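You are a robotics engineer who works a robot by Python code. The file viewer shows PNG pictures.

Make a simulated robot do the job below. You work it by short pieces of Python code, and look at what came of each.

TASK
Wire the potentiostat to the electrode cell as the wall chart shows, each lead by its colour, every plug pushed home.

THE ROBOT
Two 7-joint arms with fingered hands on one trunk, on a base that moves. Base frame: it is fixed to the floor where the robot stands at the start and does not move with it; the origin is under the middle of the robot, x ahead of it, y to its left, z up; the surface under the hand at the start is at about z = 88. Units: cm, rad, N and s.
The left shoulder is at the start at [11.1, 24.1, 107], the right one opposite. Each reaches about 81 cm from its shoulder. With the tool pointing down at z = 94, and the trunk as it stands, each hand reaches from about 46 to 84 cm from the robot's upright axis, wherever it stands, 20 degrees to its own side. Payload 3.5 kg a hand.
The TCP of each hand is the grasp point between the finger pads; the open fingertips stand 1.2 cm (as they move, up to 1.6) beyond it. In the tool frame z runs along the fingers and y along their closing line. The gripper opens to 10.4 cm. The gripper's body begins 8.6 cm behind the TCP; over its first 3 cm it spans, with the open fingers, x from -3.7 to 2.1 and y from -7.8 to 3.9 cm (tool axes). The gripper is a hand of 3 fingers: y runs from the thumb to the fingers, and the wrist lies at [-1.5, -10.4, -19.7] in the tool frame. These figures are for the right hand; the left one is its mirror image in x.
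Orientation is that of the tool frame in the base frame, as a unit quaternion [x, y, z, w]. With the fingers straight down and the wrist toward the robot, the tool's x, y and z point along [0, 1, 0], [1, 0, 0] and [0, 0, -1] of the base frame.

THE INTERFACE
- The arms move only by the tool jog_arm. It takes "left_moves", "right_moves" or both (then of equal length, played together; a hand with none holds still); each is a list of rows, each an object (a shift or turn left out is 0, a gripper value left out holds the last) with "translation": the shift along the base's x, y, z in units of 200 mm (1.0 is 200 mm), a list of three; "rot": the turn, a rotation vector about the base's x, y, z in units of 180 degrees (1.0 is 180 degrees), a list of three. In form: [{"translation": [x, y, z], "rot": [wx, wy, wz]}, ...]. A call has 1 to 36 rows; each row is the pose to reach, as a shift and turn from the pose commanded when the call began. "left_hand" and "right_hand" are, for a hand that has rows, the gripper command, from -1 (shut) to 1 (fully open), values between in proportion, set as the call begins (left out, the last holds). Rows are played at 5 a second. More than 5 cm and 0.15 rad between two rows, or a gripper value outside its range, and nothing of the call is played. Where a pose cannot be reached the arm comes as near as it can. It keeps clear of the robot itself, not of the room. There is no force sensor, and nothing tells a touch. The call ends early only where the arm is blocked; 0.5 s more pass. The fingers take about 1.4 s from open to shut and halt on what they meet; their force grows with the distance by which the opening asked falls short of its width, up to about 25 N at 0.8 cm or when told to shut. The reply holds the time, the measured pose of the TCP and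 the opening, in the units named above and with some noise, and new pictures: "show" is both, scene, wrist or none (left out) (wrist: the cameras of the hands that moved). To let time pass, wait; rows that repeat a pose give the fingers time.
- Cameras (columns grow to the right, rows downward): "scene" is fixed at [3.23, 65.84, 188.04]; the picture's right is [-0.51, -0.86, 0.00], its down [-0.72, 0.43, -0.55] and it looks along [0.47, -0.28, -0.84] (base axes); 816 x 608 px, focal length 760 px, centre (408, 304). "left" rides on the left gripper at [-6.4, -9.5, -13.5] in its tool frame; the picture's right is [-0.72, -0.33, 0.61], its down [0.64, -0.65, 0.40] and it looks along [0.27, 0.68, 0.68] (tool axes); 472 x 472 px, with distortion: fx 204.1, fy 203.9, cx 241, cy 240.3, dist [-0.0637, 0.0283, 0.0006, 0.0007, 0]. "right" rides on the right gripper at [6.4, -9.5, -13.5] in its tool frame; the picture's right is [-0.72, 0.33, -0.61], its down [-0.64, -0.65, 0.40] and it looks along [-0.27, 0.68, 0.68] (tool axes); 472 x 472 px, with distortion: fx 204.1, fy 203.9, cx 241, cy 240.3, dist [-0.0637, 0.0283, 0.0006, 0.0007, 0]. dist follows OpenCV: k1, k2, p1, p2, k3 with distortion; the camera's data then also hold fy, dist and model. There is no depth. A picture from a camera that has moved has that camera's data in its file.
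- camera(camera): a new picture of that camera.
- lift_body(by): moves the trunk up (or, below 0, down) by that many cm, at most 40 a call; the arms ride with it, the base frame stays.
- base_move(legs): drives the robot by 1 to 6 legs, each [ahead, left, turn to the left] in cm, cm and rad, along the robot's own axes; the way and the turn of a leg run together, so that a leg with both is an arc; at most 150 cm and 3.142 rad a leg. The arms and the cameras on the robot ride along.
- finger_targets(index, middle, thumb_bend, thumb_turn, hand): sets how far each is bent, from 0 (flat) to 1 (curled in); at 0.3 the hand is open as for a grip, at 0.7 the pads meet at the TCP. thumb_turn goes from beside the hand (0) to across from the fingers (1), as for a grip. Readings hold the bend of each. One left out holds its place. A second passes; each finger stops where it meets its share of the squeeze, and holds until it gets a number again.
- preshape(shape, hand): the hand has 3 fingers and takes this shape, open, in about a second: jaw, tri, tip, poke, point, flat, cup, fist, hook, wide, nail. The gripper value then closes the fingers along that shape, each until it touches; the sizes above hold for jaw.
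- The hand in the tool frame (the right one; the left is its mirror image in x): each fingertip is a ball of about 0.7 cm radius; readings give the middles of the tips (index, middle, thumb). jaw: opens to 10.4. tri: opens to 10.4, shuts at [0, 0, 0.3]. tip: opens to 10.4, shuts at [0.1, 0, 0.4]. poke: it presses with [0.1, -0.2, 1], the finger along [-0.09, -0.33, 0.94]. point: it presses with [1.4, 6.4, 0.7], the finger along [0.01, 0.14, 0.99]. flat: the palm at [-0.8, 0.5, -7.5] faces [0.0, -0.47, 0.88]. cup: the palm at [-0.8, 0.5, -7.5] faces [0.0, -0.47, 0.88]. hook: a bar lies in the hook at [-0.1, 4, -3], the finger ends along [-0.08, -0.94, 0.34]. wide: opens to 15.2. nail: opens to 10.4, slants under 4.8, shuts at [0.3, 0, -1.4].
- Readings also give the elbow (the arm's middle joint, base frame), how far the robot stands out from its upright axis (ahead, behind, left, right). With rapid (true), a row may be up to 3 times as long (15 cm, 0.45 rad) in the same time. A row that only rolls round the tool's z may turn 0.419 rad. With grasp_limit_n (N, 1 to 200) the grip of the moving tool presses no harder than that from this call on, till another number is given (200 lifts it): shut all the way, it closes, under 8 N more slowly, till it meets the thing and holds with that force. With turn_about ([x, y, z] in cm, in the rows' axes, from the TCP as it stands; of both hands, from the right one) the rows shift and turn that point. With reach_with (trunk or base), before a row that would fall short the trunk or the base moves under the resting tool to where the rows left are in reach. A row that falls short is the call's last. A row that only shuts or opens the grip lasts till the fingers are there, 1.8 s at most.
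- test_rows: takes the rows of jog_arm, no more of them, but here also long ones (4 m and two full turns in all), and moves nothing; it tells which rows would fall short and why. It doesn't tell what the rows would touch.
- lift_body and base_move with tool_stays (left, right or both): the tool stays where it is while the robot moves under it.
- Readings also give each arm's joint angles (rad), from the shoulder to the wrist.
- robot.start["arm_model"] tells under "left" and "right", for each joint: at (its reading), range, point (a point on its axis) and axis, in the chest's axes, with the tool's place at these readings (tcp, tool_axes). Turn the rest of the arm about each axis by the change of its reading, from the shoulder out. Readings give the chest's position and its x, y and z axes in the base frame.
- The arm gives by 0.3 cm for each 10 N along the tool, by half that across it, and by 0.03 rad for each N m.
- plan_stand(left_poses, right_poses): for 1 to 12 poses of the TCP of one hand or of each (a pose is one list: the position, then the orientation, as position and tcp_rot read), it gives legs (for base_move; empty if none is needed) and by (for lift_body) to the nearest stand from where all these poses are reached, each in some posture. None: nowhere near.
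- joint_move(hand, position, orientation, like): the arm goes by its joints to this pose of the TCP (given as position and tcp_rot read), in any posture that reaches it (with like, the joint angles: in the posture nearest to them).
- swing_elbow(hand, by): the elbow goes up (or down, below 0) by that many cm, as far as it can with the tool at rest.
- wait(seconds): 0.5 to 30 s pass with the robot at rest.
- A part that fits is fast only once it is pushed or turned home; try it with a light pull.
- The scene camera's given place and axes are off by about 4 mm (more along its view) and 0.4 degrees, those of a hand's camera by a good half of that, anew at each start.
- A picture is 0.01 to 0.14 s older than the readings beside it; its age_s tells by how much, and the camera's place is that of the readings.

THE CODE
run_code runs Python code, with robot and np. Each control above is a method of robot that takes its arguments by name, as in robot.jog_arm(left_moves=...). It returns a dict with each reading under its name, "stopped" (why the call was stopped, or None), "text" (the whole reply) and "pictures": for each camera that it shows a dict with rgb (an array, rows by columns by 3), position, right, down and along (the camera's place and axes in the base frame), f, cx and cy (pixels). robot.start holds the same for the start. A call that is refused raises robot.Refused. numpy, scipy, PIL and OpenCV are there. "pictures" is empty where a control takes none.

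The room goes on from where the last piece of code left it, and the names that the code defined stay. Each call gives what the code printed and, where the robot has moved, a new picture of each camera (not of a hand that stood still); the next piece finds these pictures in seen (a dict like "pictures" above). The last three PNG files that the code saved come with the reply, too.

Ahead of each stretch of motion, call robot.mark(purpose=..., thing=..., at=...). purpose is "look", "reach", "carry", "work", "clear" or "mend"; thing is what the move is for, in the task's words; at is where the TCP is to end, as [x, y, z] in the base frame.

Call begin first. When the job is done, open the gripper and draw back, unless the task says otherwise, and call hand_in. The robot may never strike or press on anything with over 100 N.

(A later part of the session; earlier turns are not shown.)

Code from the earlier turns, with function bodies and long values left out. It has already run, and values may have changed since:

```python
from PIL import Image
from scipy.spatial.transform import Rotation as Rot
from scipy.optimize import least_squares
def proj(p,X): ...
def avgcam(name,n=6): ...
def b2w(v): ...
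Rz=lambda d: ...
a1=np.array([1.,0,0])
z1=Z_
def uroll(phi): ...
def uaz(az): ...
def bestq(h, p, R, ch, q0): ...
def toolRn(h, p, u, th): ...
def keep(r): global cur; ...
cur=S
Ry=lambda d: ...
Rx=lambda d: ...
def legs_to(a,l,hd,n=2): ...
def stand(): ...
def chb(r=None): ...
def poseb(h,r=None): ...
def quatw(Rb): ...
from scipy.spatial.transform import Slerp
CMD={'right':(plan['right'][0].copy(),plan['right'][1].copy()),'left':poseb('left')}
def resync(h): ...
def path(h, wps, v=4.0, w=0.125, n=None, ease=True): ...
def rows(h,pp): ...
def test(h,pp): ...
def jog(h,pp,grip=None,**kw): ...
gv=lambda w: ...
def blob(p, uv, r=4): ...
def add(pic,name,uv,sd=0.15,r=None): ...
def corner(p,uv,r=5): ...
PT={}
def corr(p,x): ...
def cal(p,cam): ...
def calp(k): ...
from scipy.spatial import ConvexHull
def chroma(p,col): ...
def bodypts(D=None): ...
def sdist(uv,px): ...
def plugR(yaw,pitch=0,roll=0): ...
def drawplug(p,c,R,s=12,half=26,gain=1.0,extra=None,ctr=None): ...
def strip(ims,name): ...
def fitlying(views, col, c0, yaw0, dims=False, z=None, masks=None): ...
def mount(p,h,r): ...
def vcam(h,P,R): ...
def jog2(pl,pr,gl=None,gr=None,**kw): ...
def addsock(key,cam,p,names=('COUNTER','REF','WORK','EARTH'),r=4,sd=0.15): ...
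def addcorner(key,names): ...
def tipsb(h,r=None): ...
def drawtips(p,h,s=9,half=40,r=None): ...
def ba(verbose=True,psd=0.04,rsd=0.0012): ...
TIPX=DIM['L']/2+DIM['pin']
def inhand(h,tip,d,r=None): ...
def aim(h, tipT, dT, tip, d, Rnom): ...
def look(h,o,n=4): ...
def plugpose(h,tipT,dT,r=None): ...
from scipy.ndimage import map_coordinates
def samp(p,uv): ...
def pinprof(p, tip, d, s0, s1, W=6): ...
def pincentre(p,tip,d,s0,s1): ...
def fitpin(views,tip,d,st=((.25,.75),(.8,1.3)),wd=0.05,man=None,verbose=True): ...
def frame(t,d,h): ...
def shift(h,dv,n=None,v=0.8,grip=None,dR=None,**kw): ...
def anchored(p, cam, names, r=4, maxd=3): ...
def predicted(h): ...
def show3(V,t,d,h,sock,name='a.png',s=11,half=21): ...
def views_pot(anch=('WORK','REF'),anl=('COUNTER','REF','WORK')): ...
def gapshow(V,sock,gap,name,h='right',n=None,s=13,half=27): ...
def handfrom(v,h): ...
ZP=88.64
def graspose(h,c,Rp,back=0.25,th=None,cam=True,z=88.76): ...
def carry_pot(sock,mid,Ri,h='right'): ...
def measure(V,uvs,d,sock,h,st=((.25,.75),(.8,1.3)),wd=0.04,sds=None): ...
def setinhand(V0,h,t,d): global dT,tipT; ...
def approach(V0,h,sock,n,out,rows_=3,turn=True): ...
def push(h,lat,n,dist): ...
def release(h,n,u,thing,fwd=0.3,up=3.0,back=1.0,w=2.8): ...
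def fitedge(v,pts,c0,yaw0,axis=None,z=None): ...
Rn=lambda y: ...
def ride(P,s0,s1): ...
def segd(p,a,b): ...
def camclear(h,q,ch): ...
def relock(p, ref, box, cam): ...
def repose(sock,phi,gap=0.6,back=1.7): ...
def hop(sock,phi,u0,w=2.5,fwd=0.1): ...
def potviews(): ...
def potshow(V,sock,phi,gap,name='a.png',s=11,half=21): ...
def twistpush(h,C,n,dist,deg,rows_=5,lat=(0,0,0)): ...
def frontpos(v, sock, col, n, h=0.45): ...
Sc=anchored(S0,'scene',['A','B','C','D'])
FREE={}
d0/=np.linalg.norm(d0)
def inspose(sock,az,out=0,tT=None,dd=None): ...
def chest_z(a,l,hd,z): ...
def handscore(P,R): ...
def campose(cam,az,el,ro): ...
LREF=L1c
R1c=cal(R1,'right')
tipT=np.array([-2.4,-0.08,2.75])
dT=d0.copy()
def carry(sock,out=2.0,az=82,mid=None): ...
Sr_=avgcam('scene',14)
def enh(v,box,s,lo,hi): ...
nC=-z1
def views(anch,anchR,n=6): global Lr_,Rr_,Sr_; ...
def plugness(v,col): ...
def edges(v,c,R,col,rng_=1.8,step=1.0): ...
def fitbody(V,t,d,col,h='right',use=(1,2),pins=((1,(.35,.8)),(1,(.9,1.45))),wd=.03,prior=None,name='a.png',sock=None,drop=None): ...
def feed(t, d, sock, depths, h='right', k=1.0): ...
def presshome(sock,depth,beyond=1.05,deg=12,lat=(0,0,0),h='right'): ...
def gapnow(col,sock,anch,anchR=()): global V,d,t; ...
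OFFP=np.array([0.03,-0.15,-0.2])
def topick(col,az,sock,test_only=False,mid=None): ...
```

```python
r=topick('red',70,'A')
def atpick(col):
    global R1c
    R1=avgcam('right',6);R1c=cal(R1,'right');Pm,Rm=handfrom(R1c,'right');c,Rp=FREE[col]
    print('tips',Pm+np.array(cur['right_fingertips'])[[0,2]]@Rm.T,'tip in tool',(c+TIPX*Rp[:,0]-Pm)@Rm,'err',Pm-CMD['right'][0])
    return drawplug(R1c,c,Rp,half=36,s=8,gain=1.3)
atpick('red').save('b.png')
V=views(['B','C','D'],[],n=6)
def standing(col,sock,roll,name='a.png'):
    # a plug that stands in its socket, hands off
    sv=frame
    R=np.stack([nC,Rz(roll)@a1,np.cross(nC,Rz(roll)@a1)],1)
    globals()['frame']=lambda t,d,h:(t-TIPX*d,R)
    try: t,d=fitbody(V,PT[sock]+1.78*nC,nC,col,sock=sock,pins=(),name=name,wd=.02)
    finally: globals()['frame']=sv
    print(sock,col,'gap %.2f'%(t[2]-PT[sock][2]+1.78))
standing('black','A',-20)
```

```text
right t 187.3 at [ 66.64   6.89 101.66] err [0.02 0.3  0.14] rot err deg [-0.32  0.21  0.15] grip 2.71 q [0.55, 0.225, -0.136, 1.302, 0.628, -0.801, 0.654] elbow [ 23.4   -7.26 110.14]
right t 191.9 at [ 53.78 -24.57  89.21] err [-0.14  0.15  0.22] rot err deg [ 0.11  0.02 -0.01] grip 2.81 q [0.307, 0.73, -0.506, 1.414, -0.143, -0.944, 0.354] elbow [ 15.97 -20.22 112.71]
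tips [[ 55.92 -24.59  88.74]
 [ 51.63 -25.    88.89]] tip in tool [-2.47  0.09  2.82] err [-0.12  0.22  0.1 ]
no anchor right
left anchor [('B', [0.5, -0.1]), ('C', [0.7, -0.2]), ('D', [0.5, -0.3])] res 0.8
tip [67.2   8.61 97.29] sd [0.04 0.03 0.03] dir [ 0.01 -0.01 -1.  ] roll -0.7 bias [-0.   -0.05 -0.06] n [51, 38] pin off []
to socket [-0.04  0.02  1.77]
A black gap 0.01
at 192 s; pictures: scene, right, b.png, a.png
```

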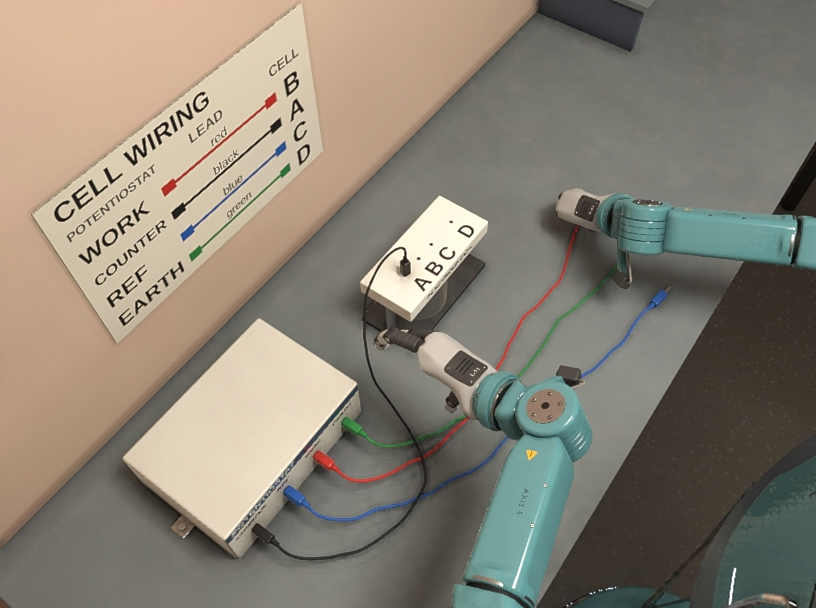

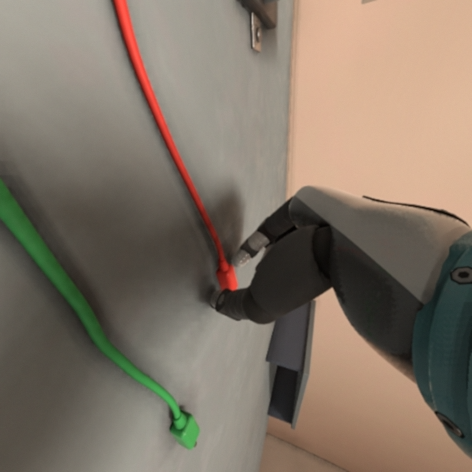

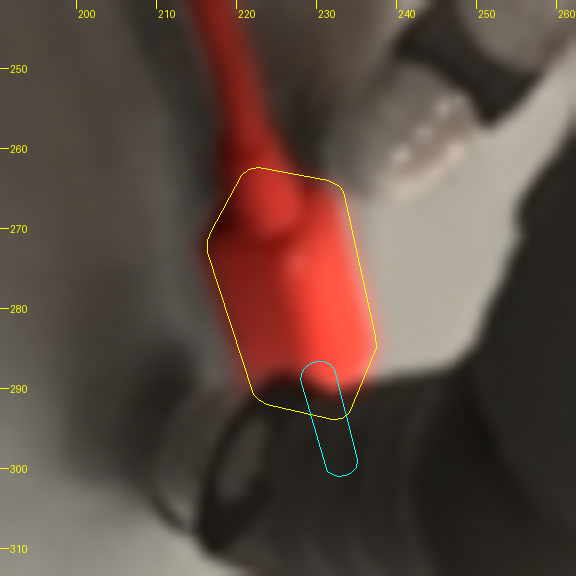

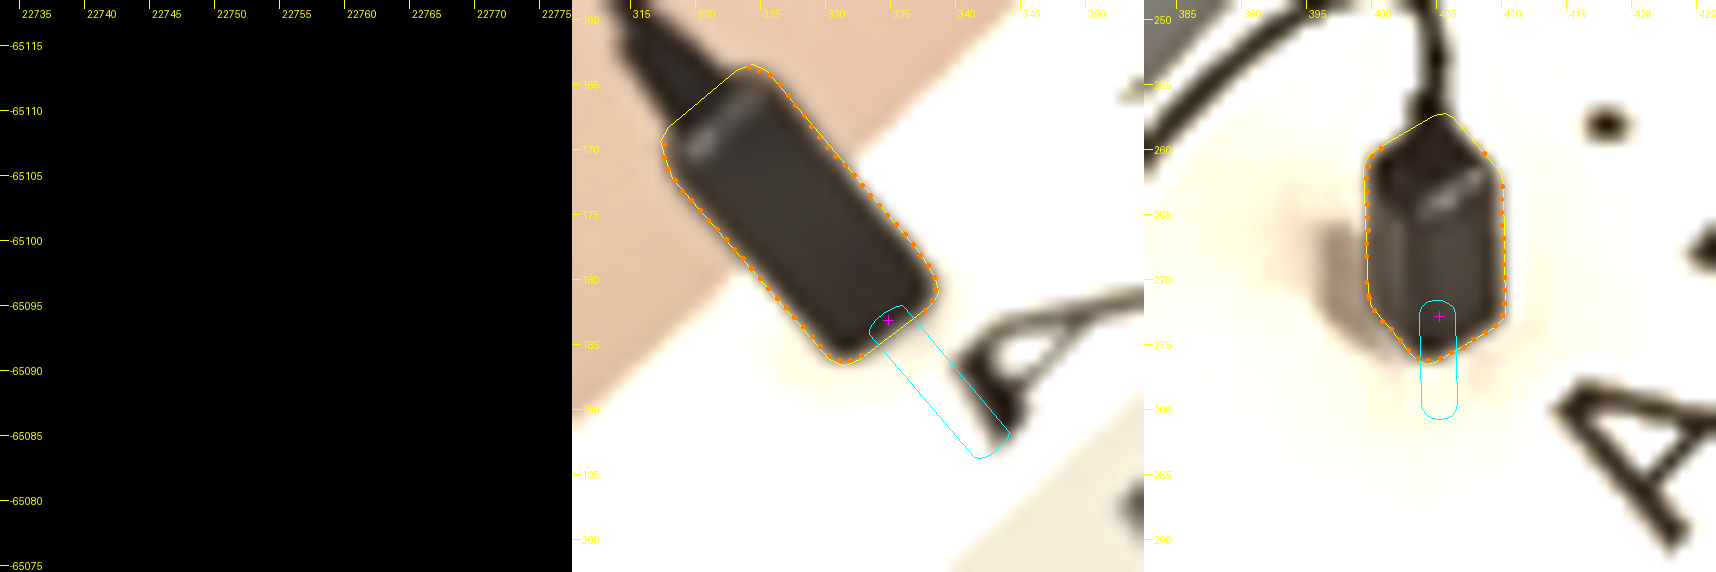

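```python
OFFC=np.array([0.15,-0.25,-0.27])
def grab(col,dv=(0,0,0)):
    global tipT,dT
    P,R=CMD['right'];r=jog('right',[(P+dv,R)]*4,grip=-1)
    R1c=cal(avgcam('right',6),'right');c,Rp=FREE[col];setinhand(R1c,'right',c+TIPX*Rp[:,0],Rp[:,0]);tipT[1]=-.07;tipT[2]-=.05;dT=d0.copy()
    return r['right_grip_width']
def carry(sock,out=0.7,az=82,mid=None):
    P0,R0_=CMD['right'];P1,R1_=inspose(sock,az,out,tipT,dT);P1=P1+OFFC;sl=Slerp([0,1],Rot.from_matrix([R0_,R1_]));S=lambda s:sl(s).as_matrix()
    m=np.array([min(57,P0[0]+.55*(P1[0]-P0[0])),P0[1]+.5*(P1[1]-P0[1]),103.5]) if mid is None else np.array(mid)
    wp=[(P0+[0,0,1.6],R0_,.9),(P0+(m-P0)*[.2,.2,.45],S(.15),2.5),(m,S(.55),3.4),(P1+[-1.2,-1.2,2.4],S(.96),3.),(P1,R1_,1.1)]
    return path('right',wp),P1
w=grab('red',(0.05,-.08,0))
if .55<w<1.3:
    pp,P1=carry('B');r=test('right',pp)
    if 'every row' in r['text']:
        robot.mark(purpose='carry',thing='red plug to cell socket B',at=b2w(P1).tolist());jog('right',pp)
        V=views(['C','D'],[],n=8);P,R=handfrom(V[0],'right');t,d=P+R@tipT,R@dT;print('pred',t,PT['B']-t)
        t,d=fitbody(V,t,d,'red',sock='B')
```

```text
right t 193.7 at [ 53.99 -24.73  89.28] err [0.02 0.07 0.29] rot err deg [ 0.09 -0.13  0.04] grip 0.72 q [0.309, 0.73, -0.506, 1.41, -0.141, -0.941, 0.353] elbow [ 15.97 -20.22 112.71]
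in hand [-2.32  0.04  2.71] [-0.74  0.    0.67]
20 rows: every row is in reach
right fingertips at the last pose, as now bent (base frame): [[60.3, 32.3, 103.1], [60.5, 27.0, 106.2], [58.4, 31.4, 103.1]]
right t 198.2 at [ 67.29   5.02 103.35] err [-0.02  0.31  0.36] rot err deg [ 0.04  0.2  -0.23] grip 0.72 q [0.707, 0.323, -0.171, 1.098, 1.0, -0.909, 0.326] elbow [ 26.57  -9.66 113.34]
no anchor right
left anchor [('C', [0.7, -0.3]), ('D', [0.5, -0.3])] res 1.2
pred [67.12  5.73 99.8 ] [ 0.04 -0.3  -0.74]
tip [67.28  5.6  99.76] sd [0.07 0.03 0.06] dir [-0.02 -0.01 -1.  ] roll 0.3 bias [ 0.    0.01 -0.02] n [5, 25] pin off [np.float64(0.0), np.float64(-0.05)]
to socket [-0.12 -0.17 -0.69]
at 198 s; pictures: scene, right, a.png
```

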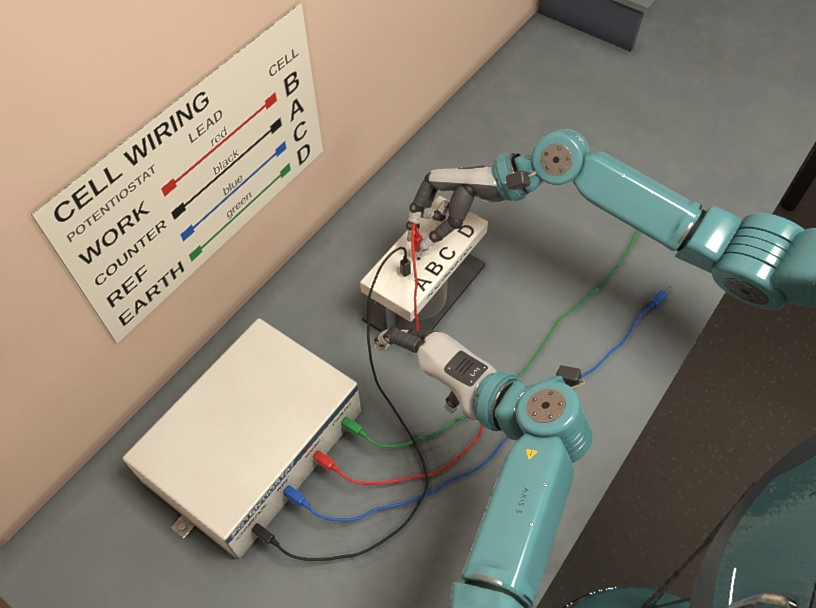

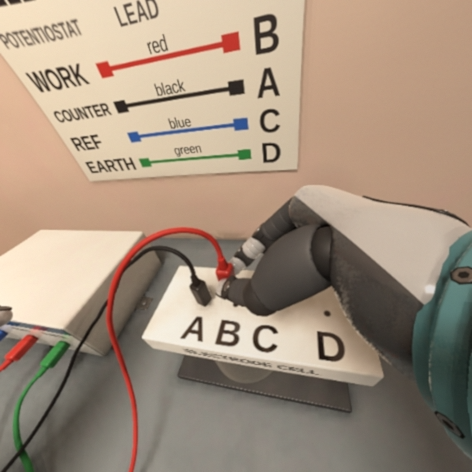

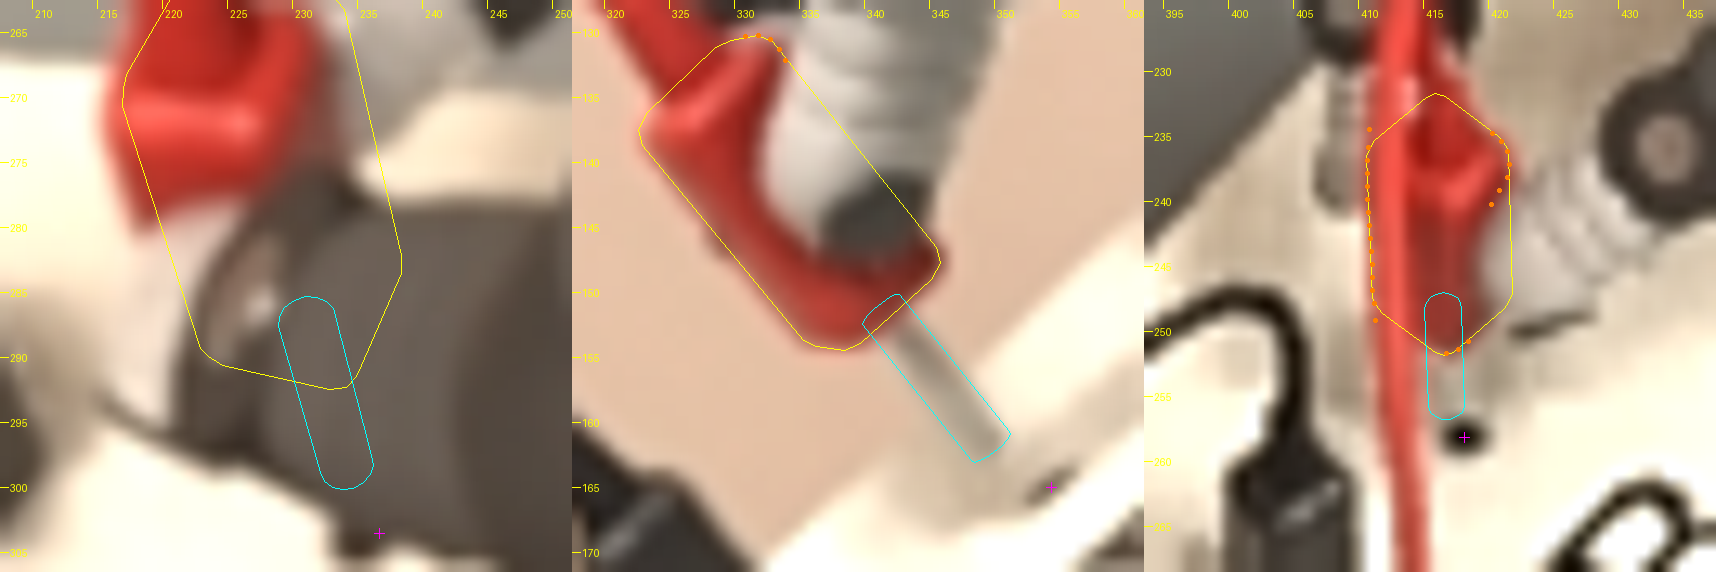

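```python
from scipy.ndimage import grey_closing,gaussian_filter,label as ndlabel
def rect(v,ar,lr,s=30,z=99.06):
    As=np.arange(ar[1],ar[0],-1/s);Ls=np.arange(lr[1],lr[0],-1/s);Y,X=np.meshgrid(Ls,As);uv=proj(v,b2w(np.stack([X.ravel(),Y.ravel(),np.full(X.size,z)],1)))
    return map_coordinates(v['f32'].mean(2),[uv[:,1],uv[:,0]],order=3,mode='nearest').reshape(X.shape),X,Y
def letter(v,n,c=None):
    c=LET0[n] if c is None else c
    g,X,Y=rect(v,(c[0]-1.6,c[0]+1.7),(c[1]-1.55,c[1]+1.55));bg=gaussian_filter(grey_closing(g,size=(27,27)),4);dk=np.clip(1-g/bg-.08,0,1)
    lb,k=ndlabel(dk>.1);w=np.array([dk[lb==i].sum() for i in range(1,k+1)]);m=np.isin(lb,1+np.where(w>.25*w.max())[0]);dk=dk*m
    return np.array([(dk*X).sum()/dk.sum(),(dk*Y).sum()/dk.sum(),99.06]),dk
LET0={n:np.array([64.3,PT[n][1]]) for n in 'ABCD'}
LET={n:letter(Sc,n)[0] for n in 'ABCD'};print(LET);LET0={n:LET[n][:2] for n in LET}
LET={n:letter(Sc,n)[0] for n in 'ABCD'};print(LET)
print('left ref',{n:letter(LREF,n)[0]-LET[n] for n in 'ABCD'})
Rd=anchored(Rr_,'right',['D'],maxd=4);print('right now',{n:letter(Rd,n)[0]-LET[n] for n in 'ABCD'})
ims=[np.hstack([letter(v,n)[1] for n in 'ABCD']) for v in (Sc,LREF,Rd)]
Image.fromarray(np.uint8(np.vstack(ims)*255)).resize((1116,891)).save('b.png')
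```

```text
{'A': array([64.25,  8.68, 99.06]), 'B': array([64.32,  5.56, 99.06]), 'C': array([64.31,  2.44, 99.06]), 'D': array([64.31, -2.85, 99.06])}
{'A': array([64.25,  8.68, 99.06]), 'B': array([64.32,  5.56, 99.06]), 'C': array([64.31,  2.44, 99.06]), 'D': array([64.31, -2.85, 99.06])}
left ref {'A': array([-0.04,  0.05,  0.  ]), 'B': array([-0.08,  0.03,  0.  ]), 'C': array([-0.06,  0.04,  0.  ]), 'D': array([-0.1 ,  0.05,  0.  ])}
right anchor [('D', [-1.0, 0.6])] res 0.4
right now {'A': array([-0.  ,  0.04,  0.  ]), 'B': array([-0.04,  0.02,  0.  ]), 'C': array([-0.03, -0.02,  0.  ]), 'D': array([-0.06,  0.03,  0.  ])}
at 198 s; pictures: b.png
```

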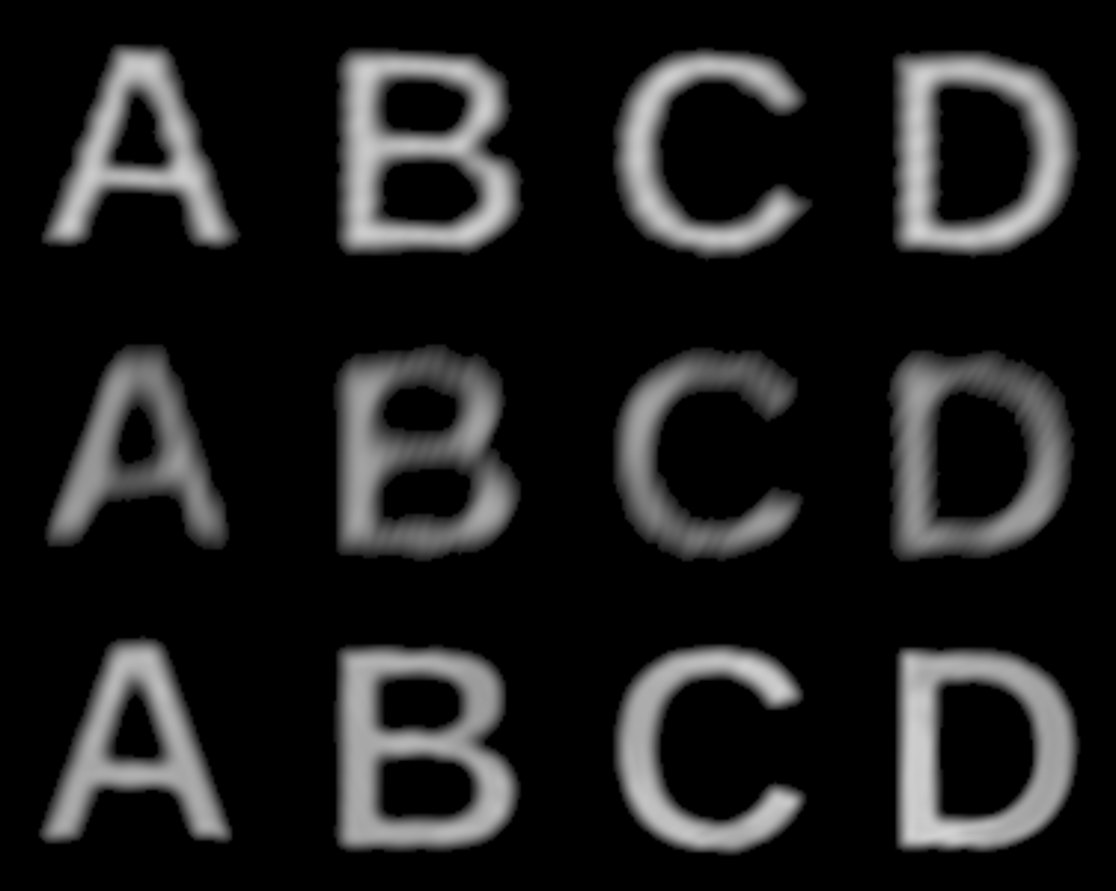

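```python
LETC={'left':{n:letter(LREF,n)[0] for n in 'ABCD'},'right':{n:LET[n]+[-.02,.01,0] for n in 'ABCD'}}
def anchored2(p,cam,socks,lets):
    q0=cal(p,cam);q=q0;sg=np.array([.06]*3+[.002]*3)
    for it in range(2):
        ob=[]
        for n in lets:
            c=letter(q,n)[0]
            if np.abs(c-LETC[cam][n]).max()<(.6 if it==0 else .2): ob.append((n.lower(),LETC[cam][n],proj(q,b2w(c))))
        for n in socks:
            u=proj(q,b2w(PT[n]));b=blob(p,u,3 if cam=='left' else 4)
            if np.linalg.norm(b-u)<3: ob.append((n,PT[n],b))
        if not ob: print('no anchor',cam);return q0
        f=lambda x:np.r_[np.concatenate([(proj(corr(q0,x*sg),b2w(X))-b)/.2 for n,X,b in ob]),x]
        s=least_squares(f,np.zeros(6),loss='soft_l1');q=corr(q0,s.x*sg)
    print(cam,'anchors',[(o[0],e.round(2).tolist()) for o,e in zip(ob,s.fun[:-6].reshape(-1,2)*.2)]);return q
def views(socksL,letsL,socksR,letsR,n=8,fresh=True):
    global Rr_,Lr_,Sr_
    if fresh: Rr_=avgcam('right',n);Lr_=avgcam('left',n);Sr_=avgcam('scene',n+4)
    return [anchored2(Rr_,'right',socksR,letsR),anchored2(Lr_,'left',socksL,letsL),cal(Sr_,'scene')]
def edges(v,c,R,col,rng_=1.8,step=1.0):
    uv=proj(v,b2w(c+bodypts()@R.T));H=uv[ConvexHull(uv).vertices];H=np.vstack([H,H[:1]]);L=np.r_[0,np.cumsum(np.linalg.norm(np.diff(H,axis=0),axis=1))]
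    a=v['f32'];g=255-{'black':a.mean(2),'red':a[...,1],'blue':a[...,0],'green':(a[...,0]+a[...,2])/2}[col];cm=chroma(v,col);ctr=uv.mean(0);out=[];o=np.arange(-4,4.01,.1)
    at=lambda s:np.array([np.interp(s%L[-1],L,H[:,0]),np.interp(s%L[-1],L,H[:,1])])
    for s in np.arange(0,L[-1],step):
        p=at(s);tg=at(s+.5)-at(s-.5);n=np.array([tg[1],-tg[0]]);n/=np.linalg.norm(n);n*=np.sign(n@(p-ctr))
        U=p+np.outer(o,n);pr=map_coordinates(g,[U[:,1],U[:,0]],order=3,mode='nearest');dv=-np.gradient(pr);ok=np.abs(o)<=rng_
        k=np.where(ok)[0][np.argmax(dv[ok])]
        if abs(o[k])>rng_-.15: continue
        hi=pr[k-15];lo=pr[k+15]
        if hi<255-(75 if col=='black' else 95) or hi-lo<55: continue
        if col!='black' and map_coordinates(cm,[[U[k-15,1]],[U[k-15,0]]],order=1,mode='nearest')[0]<25: continue
        out.append(p+np.interp(-(hi+lo)/2,-np.minimum.accumulate(pr[k-15:k+16]),o[k-15:k+16])*n)
    return np.array(out).reshape(-1,2)
V=views('CD','BCD','D','ABCD',fresh=False)
P,R=handfrom(V[0],'right');t,d=P+R@tipT,R@dT;print('pred',t,PT['B']-t)
t,d=fitbody(V,t,d,'red',sock='B',use=(0,1,2),drop={2:lambda E:E[:,0]<415.5})
print('in hand',(t-P)@R,d@R)
```

```text
right anchors [('a', [0.05, 0.24]), ('b', [0.04, -0.09]), ('c', [-0.38, -0.06]), ('d', [0.23, -0.21]), ('D', [-0.03, 0.15])]
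left anchors [('b', [-0.05, 0.11]), ('c', [-0.17, 0.15]), ('d', [0.14, -0.1]), ('C', [-0.13, -0.05]), ('D', [0.09, -0.02])]
pred [67.18  5.65 99.81] [-0.02 -0.22 -0.75]
tip [67.27  5.61 99.75] sd [0.06 0.03 0.02] dir [-0.01 -0.01 -1.  ] roll -2.5 bias [ 0.09  0.05 -0.07] n [28, 39, 14] pin off [np.float64(0.0), np.float64(-0.05)]
to socket [-0.11 -0.18 -0.69]
in hand [-2.38  0.02  2.68] [-0.76 -0.    0.65]
at 198 s; pictures: a.png
```

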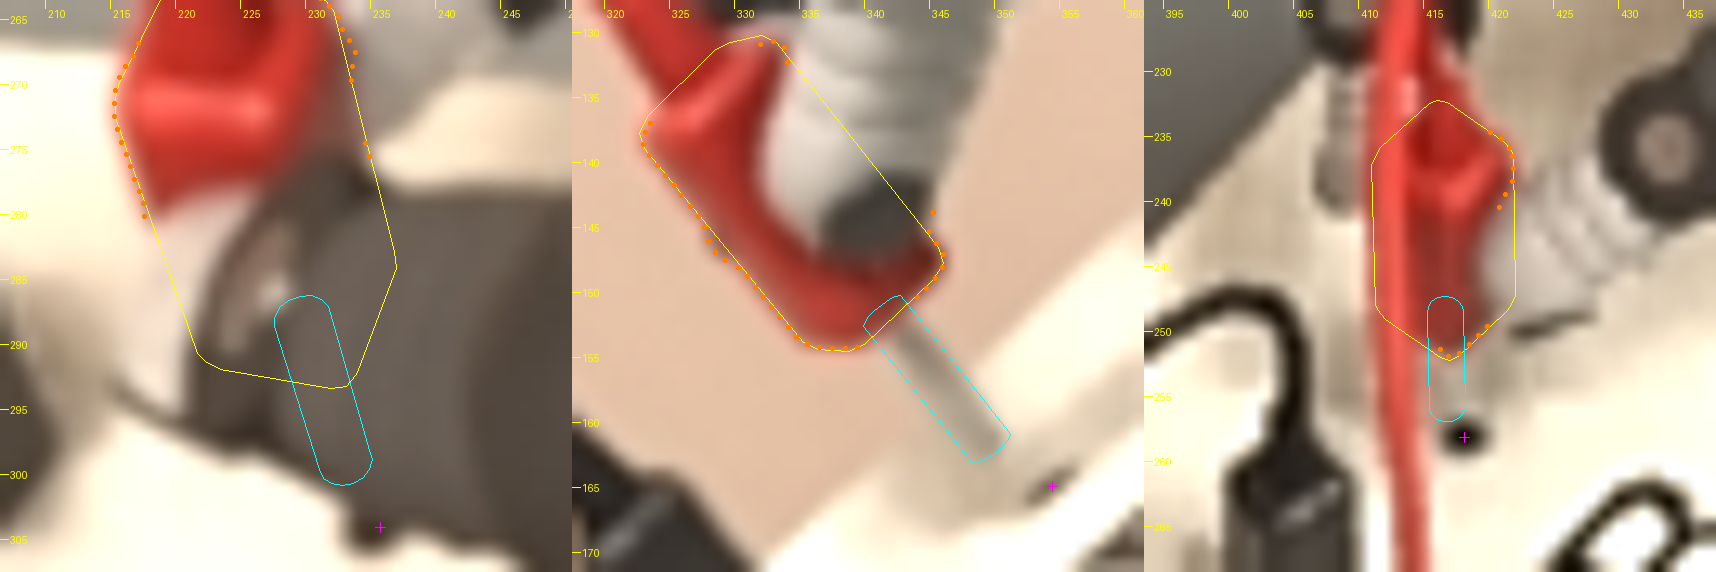

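```python
setinhand(V[0],'right',t,d)
r=feed(t,d,'B',[-.4,-.15],k=.7)
V=views('CD','BCD','D','ABCD');P,R=handfrom(V[0],'right');t,d=P+R@tipT,R@dT;print('pred',t,PT['B']-t)
t,d=fitbody(V,t,d,'red',sock='B',use=(0,1,2),drop={2:lambda E:E[:,0]<416.5},pins=((1,(.5,.9)),(1,(1.0,1.45))))
```

```text
in hand [-2.38  0.02  2.68] [-0.76 -0.    0.65]
right t 198.9 at [ 67.12   4.77 102.66] err [-0.08  0.27  0.22] rot err deg [-0.2   0.01 -0.21] grip 0.72 q [0.695, 0.323, -0.164, 1.084, 1.019, -0.892, 0.293] elbow [ 26.45  -9.87 113.27]
right anchors [('a', [-0.04, 0.21]), ('b', [0.01, 0.02]), ('c', [-0.41, -0.05]), ('d', [0.47, -0.24]), ('D', [-0.01, 0.05])]
left anchors [('b', [0.01, 0.09]), ('c', [-0.14, 0.1]), ('d', [0.08, -0.1]), ('C', [-0.13, -0.02]), ('D', [0.06, -0.01])]
pred [67.2   5.39 99.07] [-0.04  0.04 -0.01]
tip [67.18  5.38 99.08] sd [0.06 0.03 0.02] dir [-0.   -0.01 -1.  ] roll -1.6 bias [ 0.07  0.07 -0.06] n [26, 38, 13] pin off [np.float64(0.0), np.float64(-0.05)]
to socket [-0.02  0.05 -0.02]
at 199 s; pictures: scene, right, a.png
```

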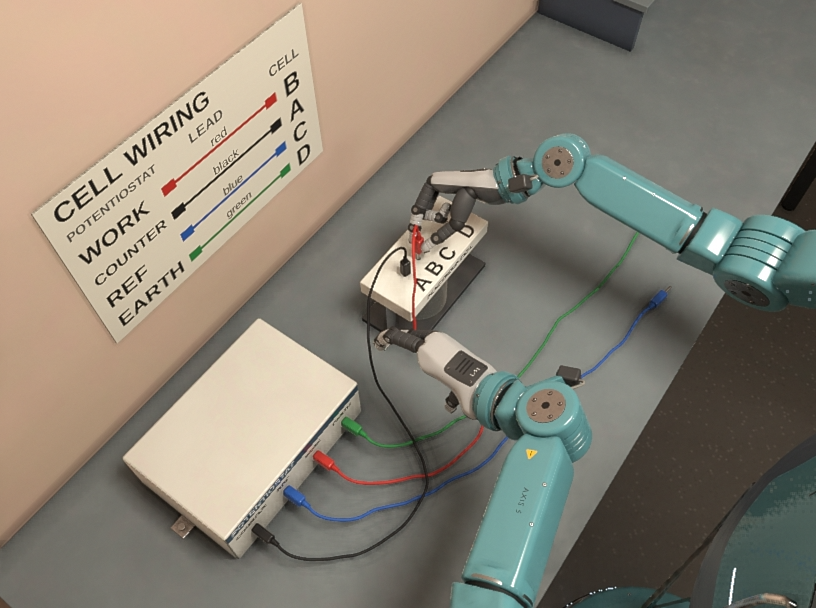

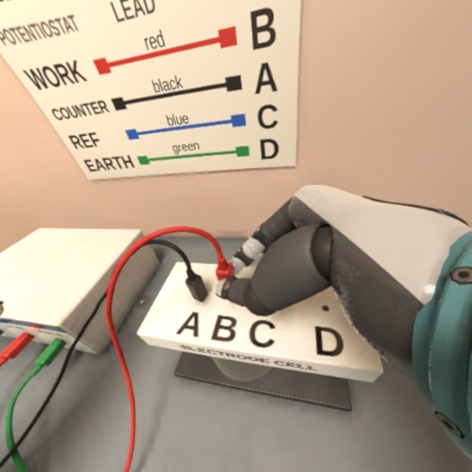

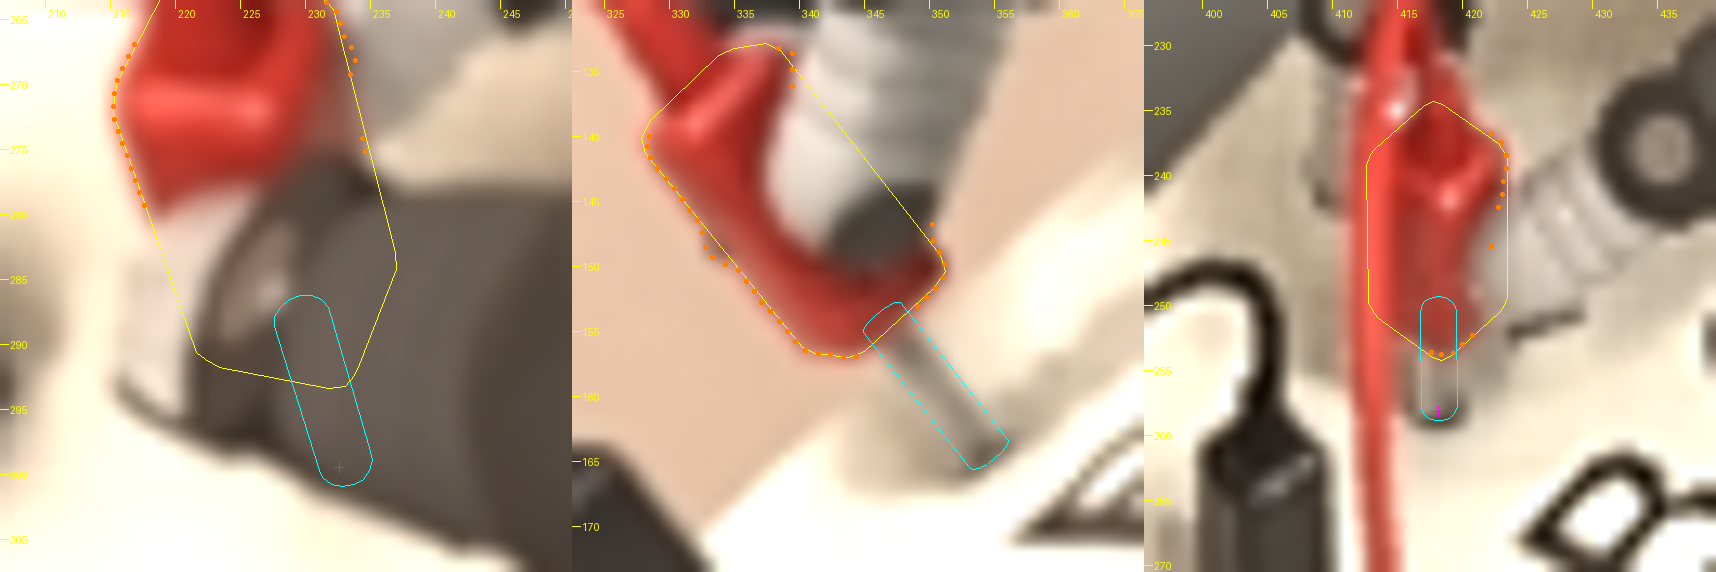

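```python
robot.mark(purpose='work',thing='red plug into cell socket B',at=b2w(CMD['right'][0]+1.8*nC).tolist())
def gapnow(col,sock,A,drop=None,use=(0,1,2)):
    global V,t,d
    V=views(*A,n=6);P,R=handfrom(V[0],'right');tp=P+R@tipT;g=tp[2]-PT[sock][2]+1.78
    t,d=fitbody(V,PT[sock]+(1.78-max(g,0))*nC,nC,col,sock=sock,pins=(),use=use,drop=drop);ge=t[2]-PT[sock][2]+1.78
    print('gap by hand %.2f, by edges %.2f'%(g,ge),'arm err',P-CMD['right'][0]);return g,ge
AB=('CD','BCD','D','ABCD');dB={2:lambda E:E[:,0]<416.5}
r=feed(t,d,'B',[.1,.35,.7],k=.5)
g,ge=gapnow('red','B',AB,dB)
if g<1.3 and ge<1.3:
    r=presshome('B',1.78-ge,beyond=1.1);gapnow('red','B',('CD','CD','D','ACD'),dB,use=(1,2))
```

```text
right t 200.4 at [ 67.17   4.7  101.94] err [0.01 0.16 0.22] rot err deg [-0.02 -0.04  0.05] grip 0.72 q [0.693, 0.318, -0.159, 1.058, 1.044, -0.88, 0.255] elbow [ 26.59  -9.55 113.02]
right anchors [('a', [-0.04, 0.16]), ('b', [-0.1, -0.05]), ('d', [0.29, -0.23]), ('D', [-0.13, 0.13])]
left anchors [('b', [-0.02, 0.14]), ('c', [-0.22, 0.03]), ('d', [0.16, -0.13]), ('C', [-0.06, -0.02]), ('D', [0.02, 0.03])]
tip [67.13  5.44 98.5 ] sd [0.07 0.04 0.02] dir [-0.01  0.01 -1.  ] roll -0.8 bias [ 0.06  0.04 -0.02] n [26, 37, 11] pin off []
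to socket [ 0.03 -0.01  0.56]
gap by hand 1.16, by edges 1.22 arm err [-0.1   0.34  0.27]
right t 202.1 at [ 67.12   4.61 100.61] err [0.07 0.04 1.22] rot err deg [ 0.24 -0.71  0.16] grip 0.73 q [0.567, 0.271, -0.134, 1.218, 0.75, -0.757, 0.572] elbow [ 23.84  -8.24 110.83]
time_s: 202.1
left_position: [41.64, 42.49, 102.77]
left_tcp_rot: [0.552, 0.796, 0.214, 0.13]
left_grip_width: 10.37
left_shape: jaw
left_bend: [0.3, 0.3, 0.3, 0.97]
left_fingertips: [[-0.55, 5.68, 0.34], [1.14, 5.93, 0.48], [-0.11, -5.9, 0.17]]
left_joint angles: [1.0, 0.195, -1.491, 1.618, -0.173, -1.325, 1.449]
left_elbow: [5.47, 57.94, 117.14]
right_position: [59.58, 31.25, 100.61]
right_tcp_rot: [0.617, 0.665, 0.293, -0.304]
right_grip_width: 0.73
right_shape: tip
right_bend: [0.69, 1.0, 0.65, 0.99]
right_fingertips: [[0.17, 0.77, 0.4], [-0.8, -0.17, -5.92], [0.49, -1.26, 0.33]]
right_joint angles: [0.567, 0.271, -0.134, 1.218, 0.75, -0.757, 0.572]
right_elbow: [25.14, 2.06, 110.83]
right joints allow a turn about the tool's z of: [1.571, -0.349]
trunk travel left (down, up): [-43.8, 31.6]
robot x, y, heading: [-7.38, 20.84, 0.474]
stands out: [67.3, 24.0, 32.7, 37.6]
chest position: [-6.36, 21.43, 134.5]
chest axes: [[0.8896, 0.4548, -0.0425], [-0.4552, 0.8904, -0.0003], [0.0377, 0.0196, 0.9991]]
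right anchors [('a', [-0.02, 0.76]), ('c', [0.67, -2.2]), ('D', [-2.07, 0.04])]
left anchors [('c', [-0.53, 0.72]), ('d', [0.19, -0.08]), ('C', [0.02, -0.07]), ('D', [0.02, 0.0])]
tip [67.29  5.38 97.32] sd [0.14 0.06 0.05] dir [-0. -0. -1.] roll -1.0 bias [ 0.    0.02 -0.01] n [28, 5] pin off []
to socket [-0.13  0.05  1.74]
gap by hand -0.38, by edges 0.04 arm err [0.1  0.31 1.05]
at 202 s; pictures: scene, right, a.png
```

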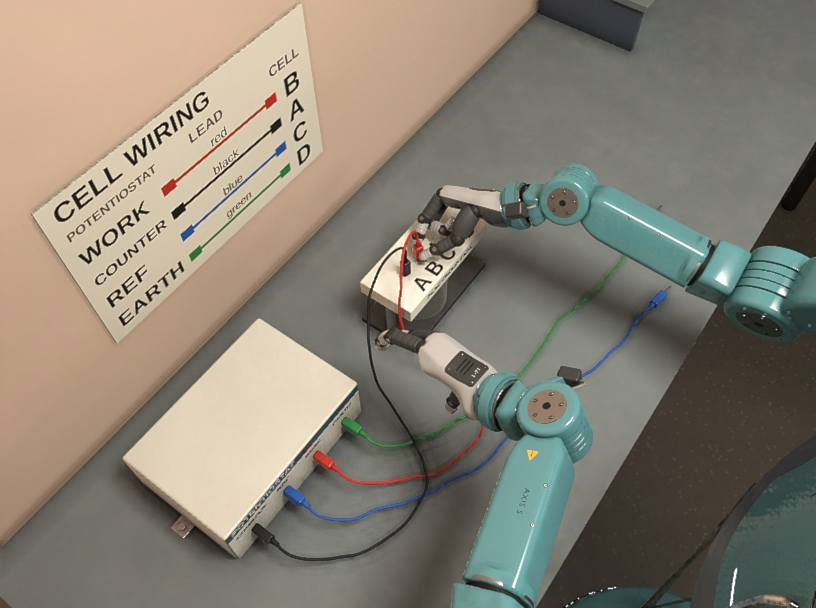

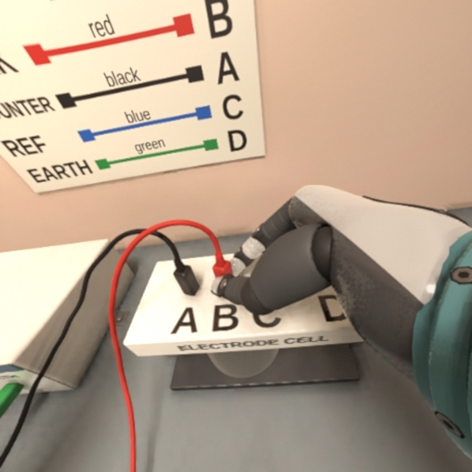

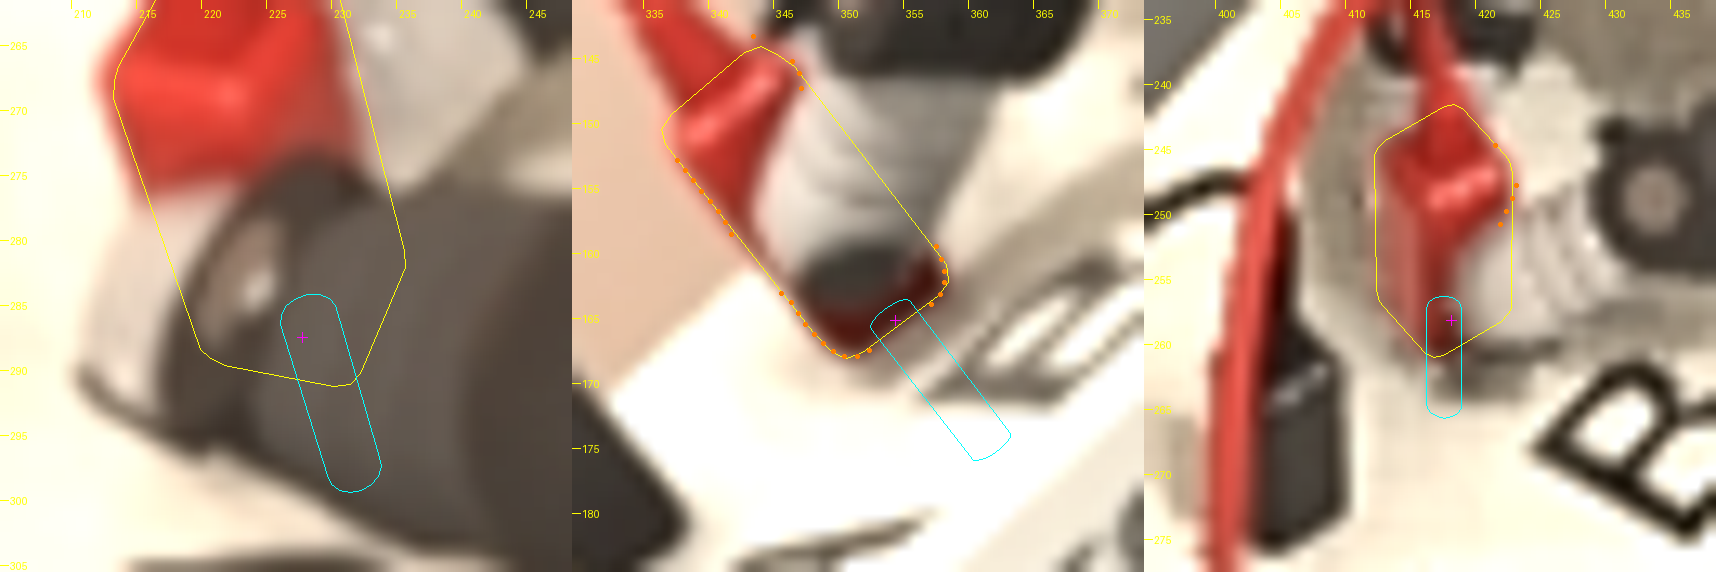

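```python
r=shift('right',-1.3*nC,n=3)
gapnow('red','B',('CD','D','','AB'),None,use=(1,2));
```

```text
right t 203.1 at [ 66.92   4.79 100.8 ] err [-0.13  0.23  0.11] rot err deg [-0.26  0.07 -0.04] grip 0.71 q [0.564, 0.272, -0.134, 1.248, 0.723, -0.791, 0.604] elbow [ 23.72  -8.24 110.42]
right anchors [('a', [-0.09, 0.15]), ('b', [0.04, -0.16])]
left anchors [('d', [0.07, -0.0]), ('C', [-0.03, -0.0]), ('D', [-0.06, 0.04])]
tip [67.19  5.41 97.3 ] sd [0.09 0.05 0.03] dir [ 0.02  0.01 -1.  ] roll -0.9 bias [ 0.   -0.05 -0.01] n [36, 18] pin off []
to socket [-0.03  0.02  1.76]
gap by hand -0.09, by edges 0.02 arm err [-0.12  0.38  0.05]
at 203 s; pictures: scene, a.png
```

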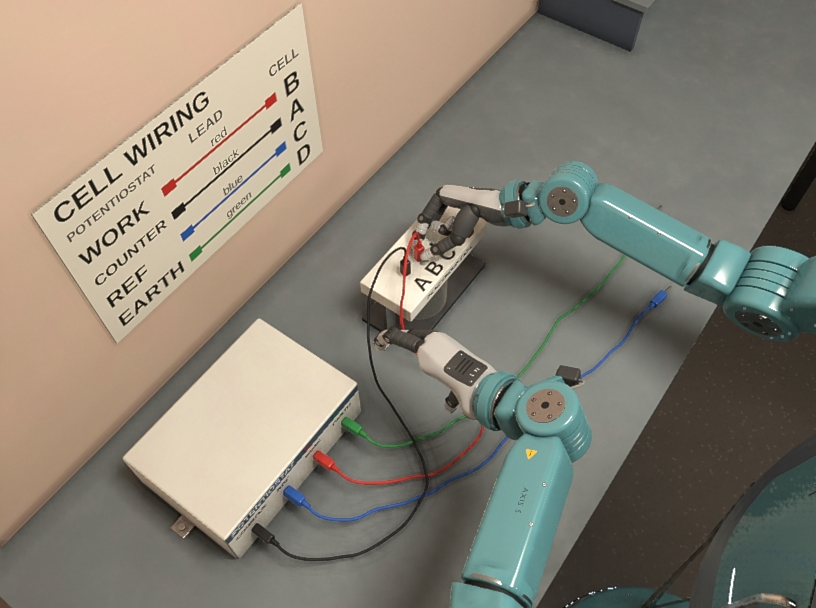

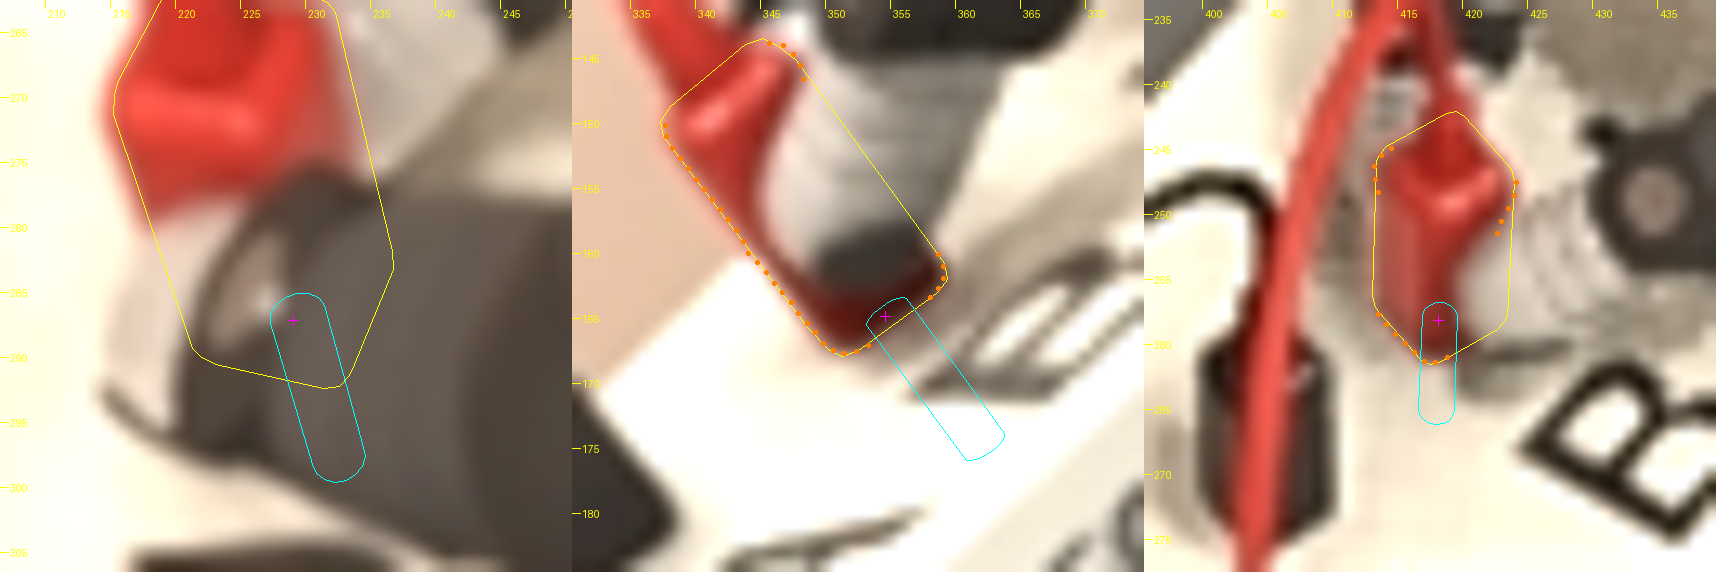

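```python
c,R,D,y,e=fitlying([V[2]],'blue',FREE['blue'][0],-100,z=ZP);print(c,y,e,FREE['blue'][0])
if e<.1: FREE['blue']=(c,R)
r=topick('blue',70,'B',test_only=True,mid=(50,-7,103))
if 'every row' in r['text']:
    r=topick('blue',70,'B',mid=(50,-7,103));atpick('blue').save('b.png')
    V=views('CD','CD','','',n=6);standing('red','B',-20)
```

```text
[ 36.53 -16.19  88.64] -99.94397259923265 0.03706298955044124 [ 36.53 -16.22  88.64]
24 rows: every row is in reach
right fingertips at the last pose, as now bent (base frame): [[40.7, 0.4, 88.7], [38.8, 3.5, 94.1], [38.6, 0.0, 89.0]]
right t 204.3 at [ 66.36   3.52 101.64] err [-0.21  0.27  0.2 ] rot err deg [-0.19  0.05  0.14] grip 2.75 q [0.548, 0.302, -0.119, 1.29, 0.745, -0.822, 0.607] elbow [ 23.3   -9.52 110.5 ]
right t 208.7 at [ 36.41 -15.69  89.16] err [-0.22  0.25  0.17] rot err deg [-0.05  0.13  0.08] grip 2.91 q [0.035, 0.789, -0.724, 1.981, -0.351, -1.628, 0.827] elbow [  9.85 -21.75 111.71]
tips [[ 38.29 -16.2   88.76]
 [ 34.02 -15.4   88.75]] tip in tool [-2.52  0.39  2.81] err [-0.39  0.33  0.06]
no anchor right
left anchors [('c', [0.05, 0.0]), ('d', [0.07, -0.07]), ('C', [-0.12, 0.07]), ('D', [-0.06, 0.05])]
tip [67.16  5.43 97.28] sd [0.05 0.03 0.03] dir [ 0.    0.01 -1.  ] roll -1.4 bias [ 0.    0.   -0.13] n [51, 39] pin off []
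to socket [-0.    0.    1.78]
B red gap 0.00
at 209 s; pictures: scene, right, b.png, a.png
```

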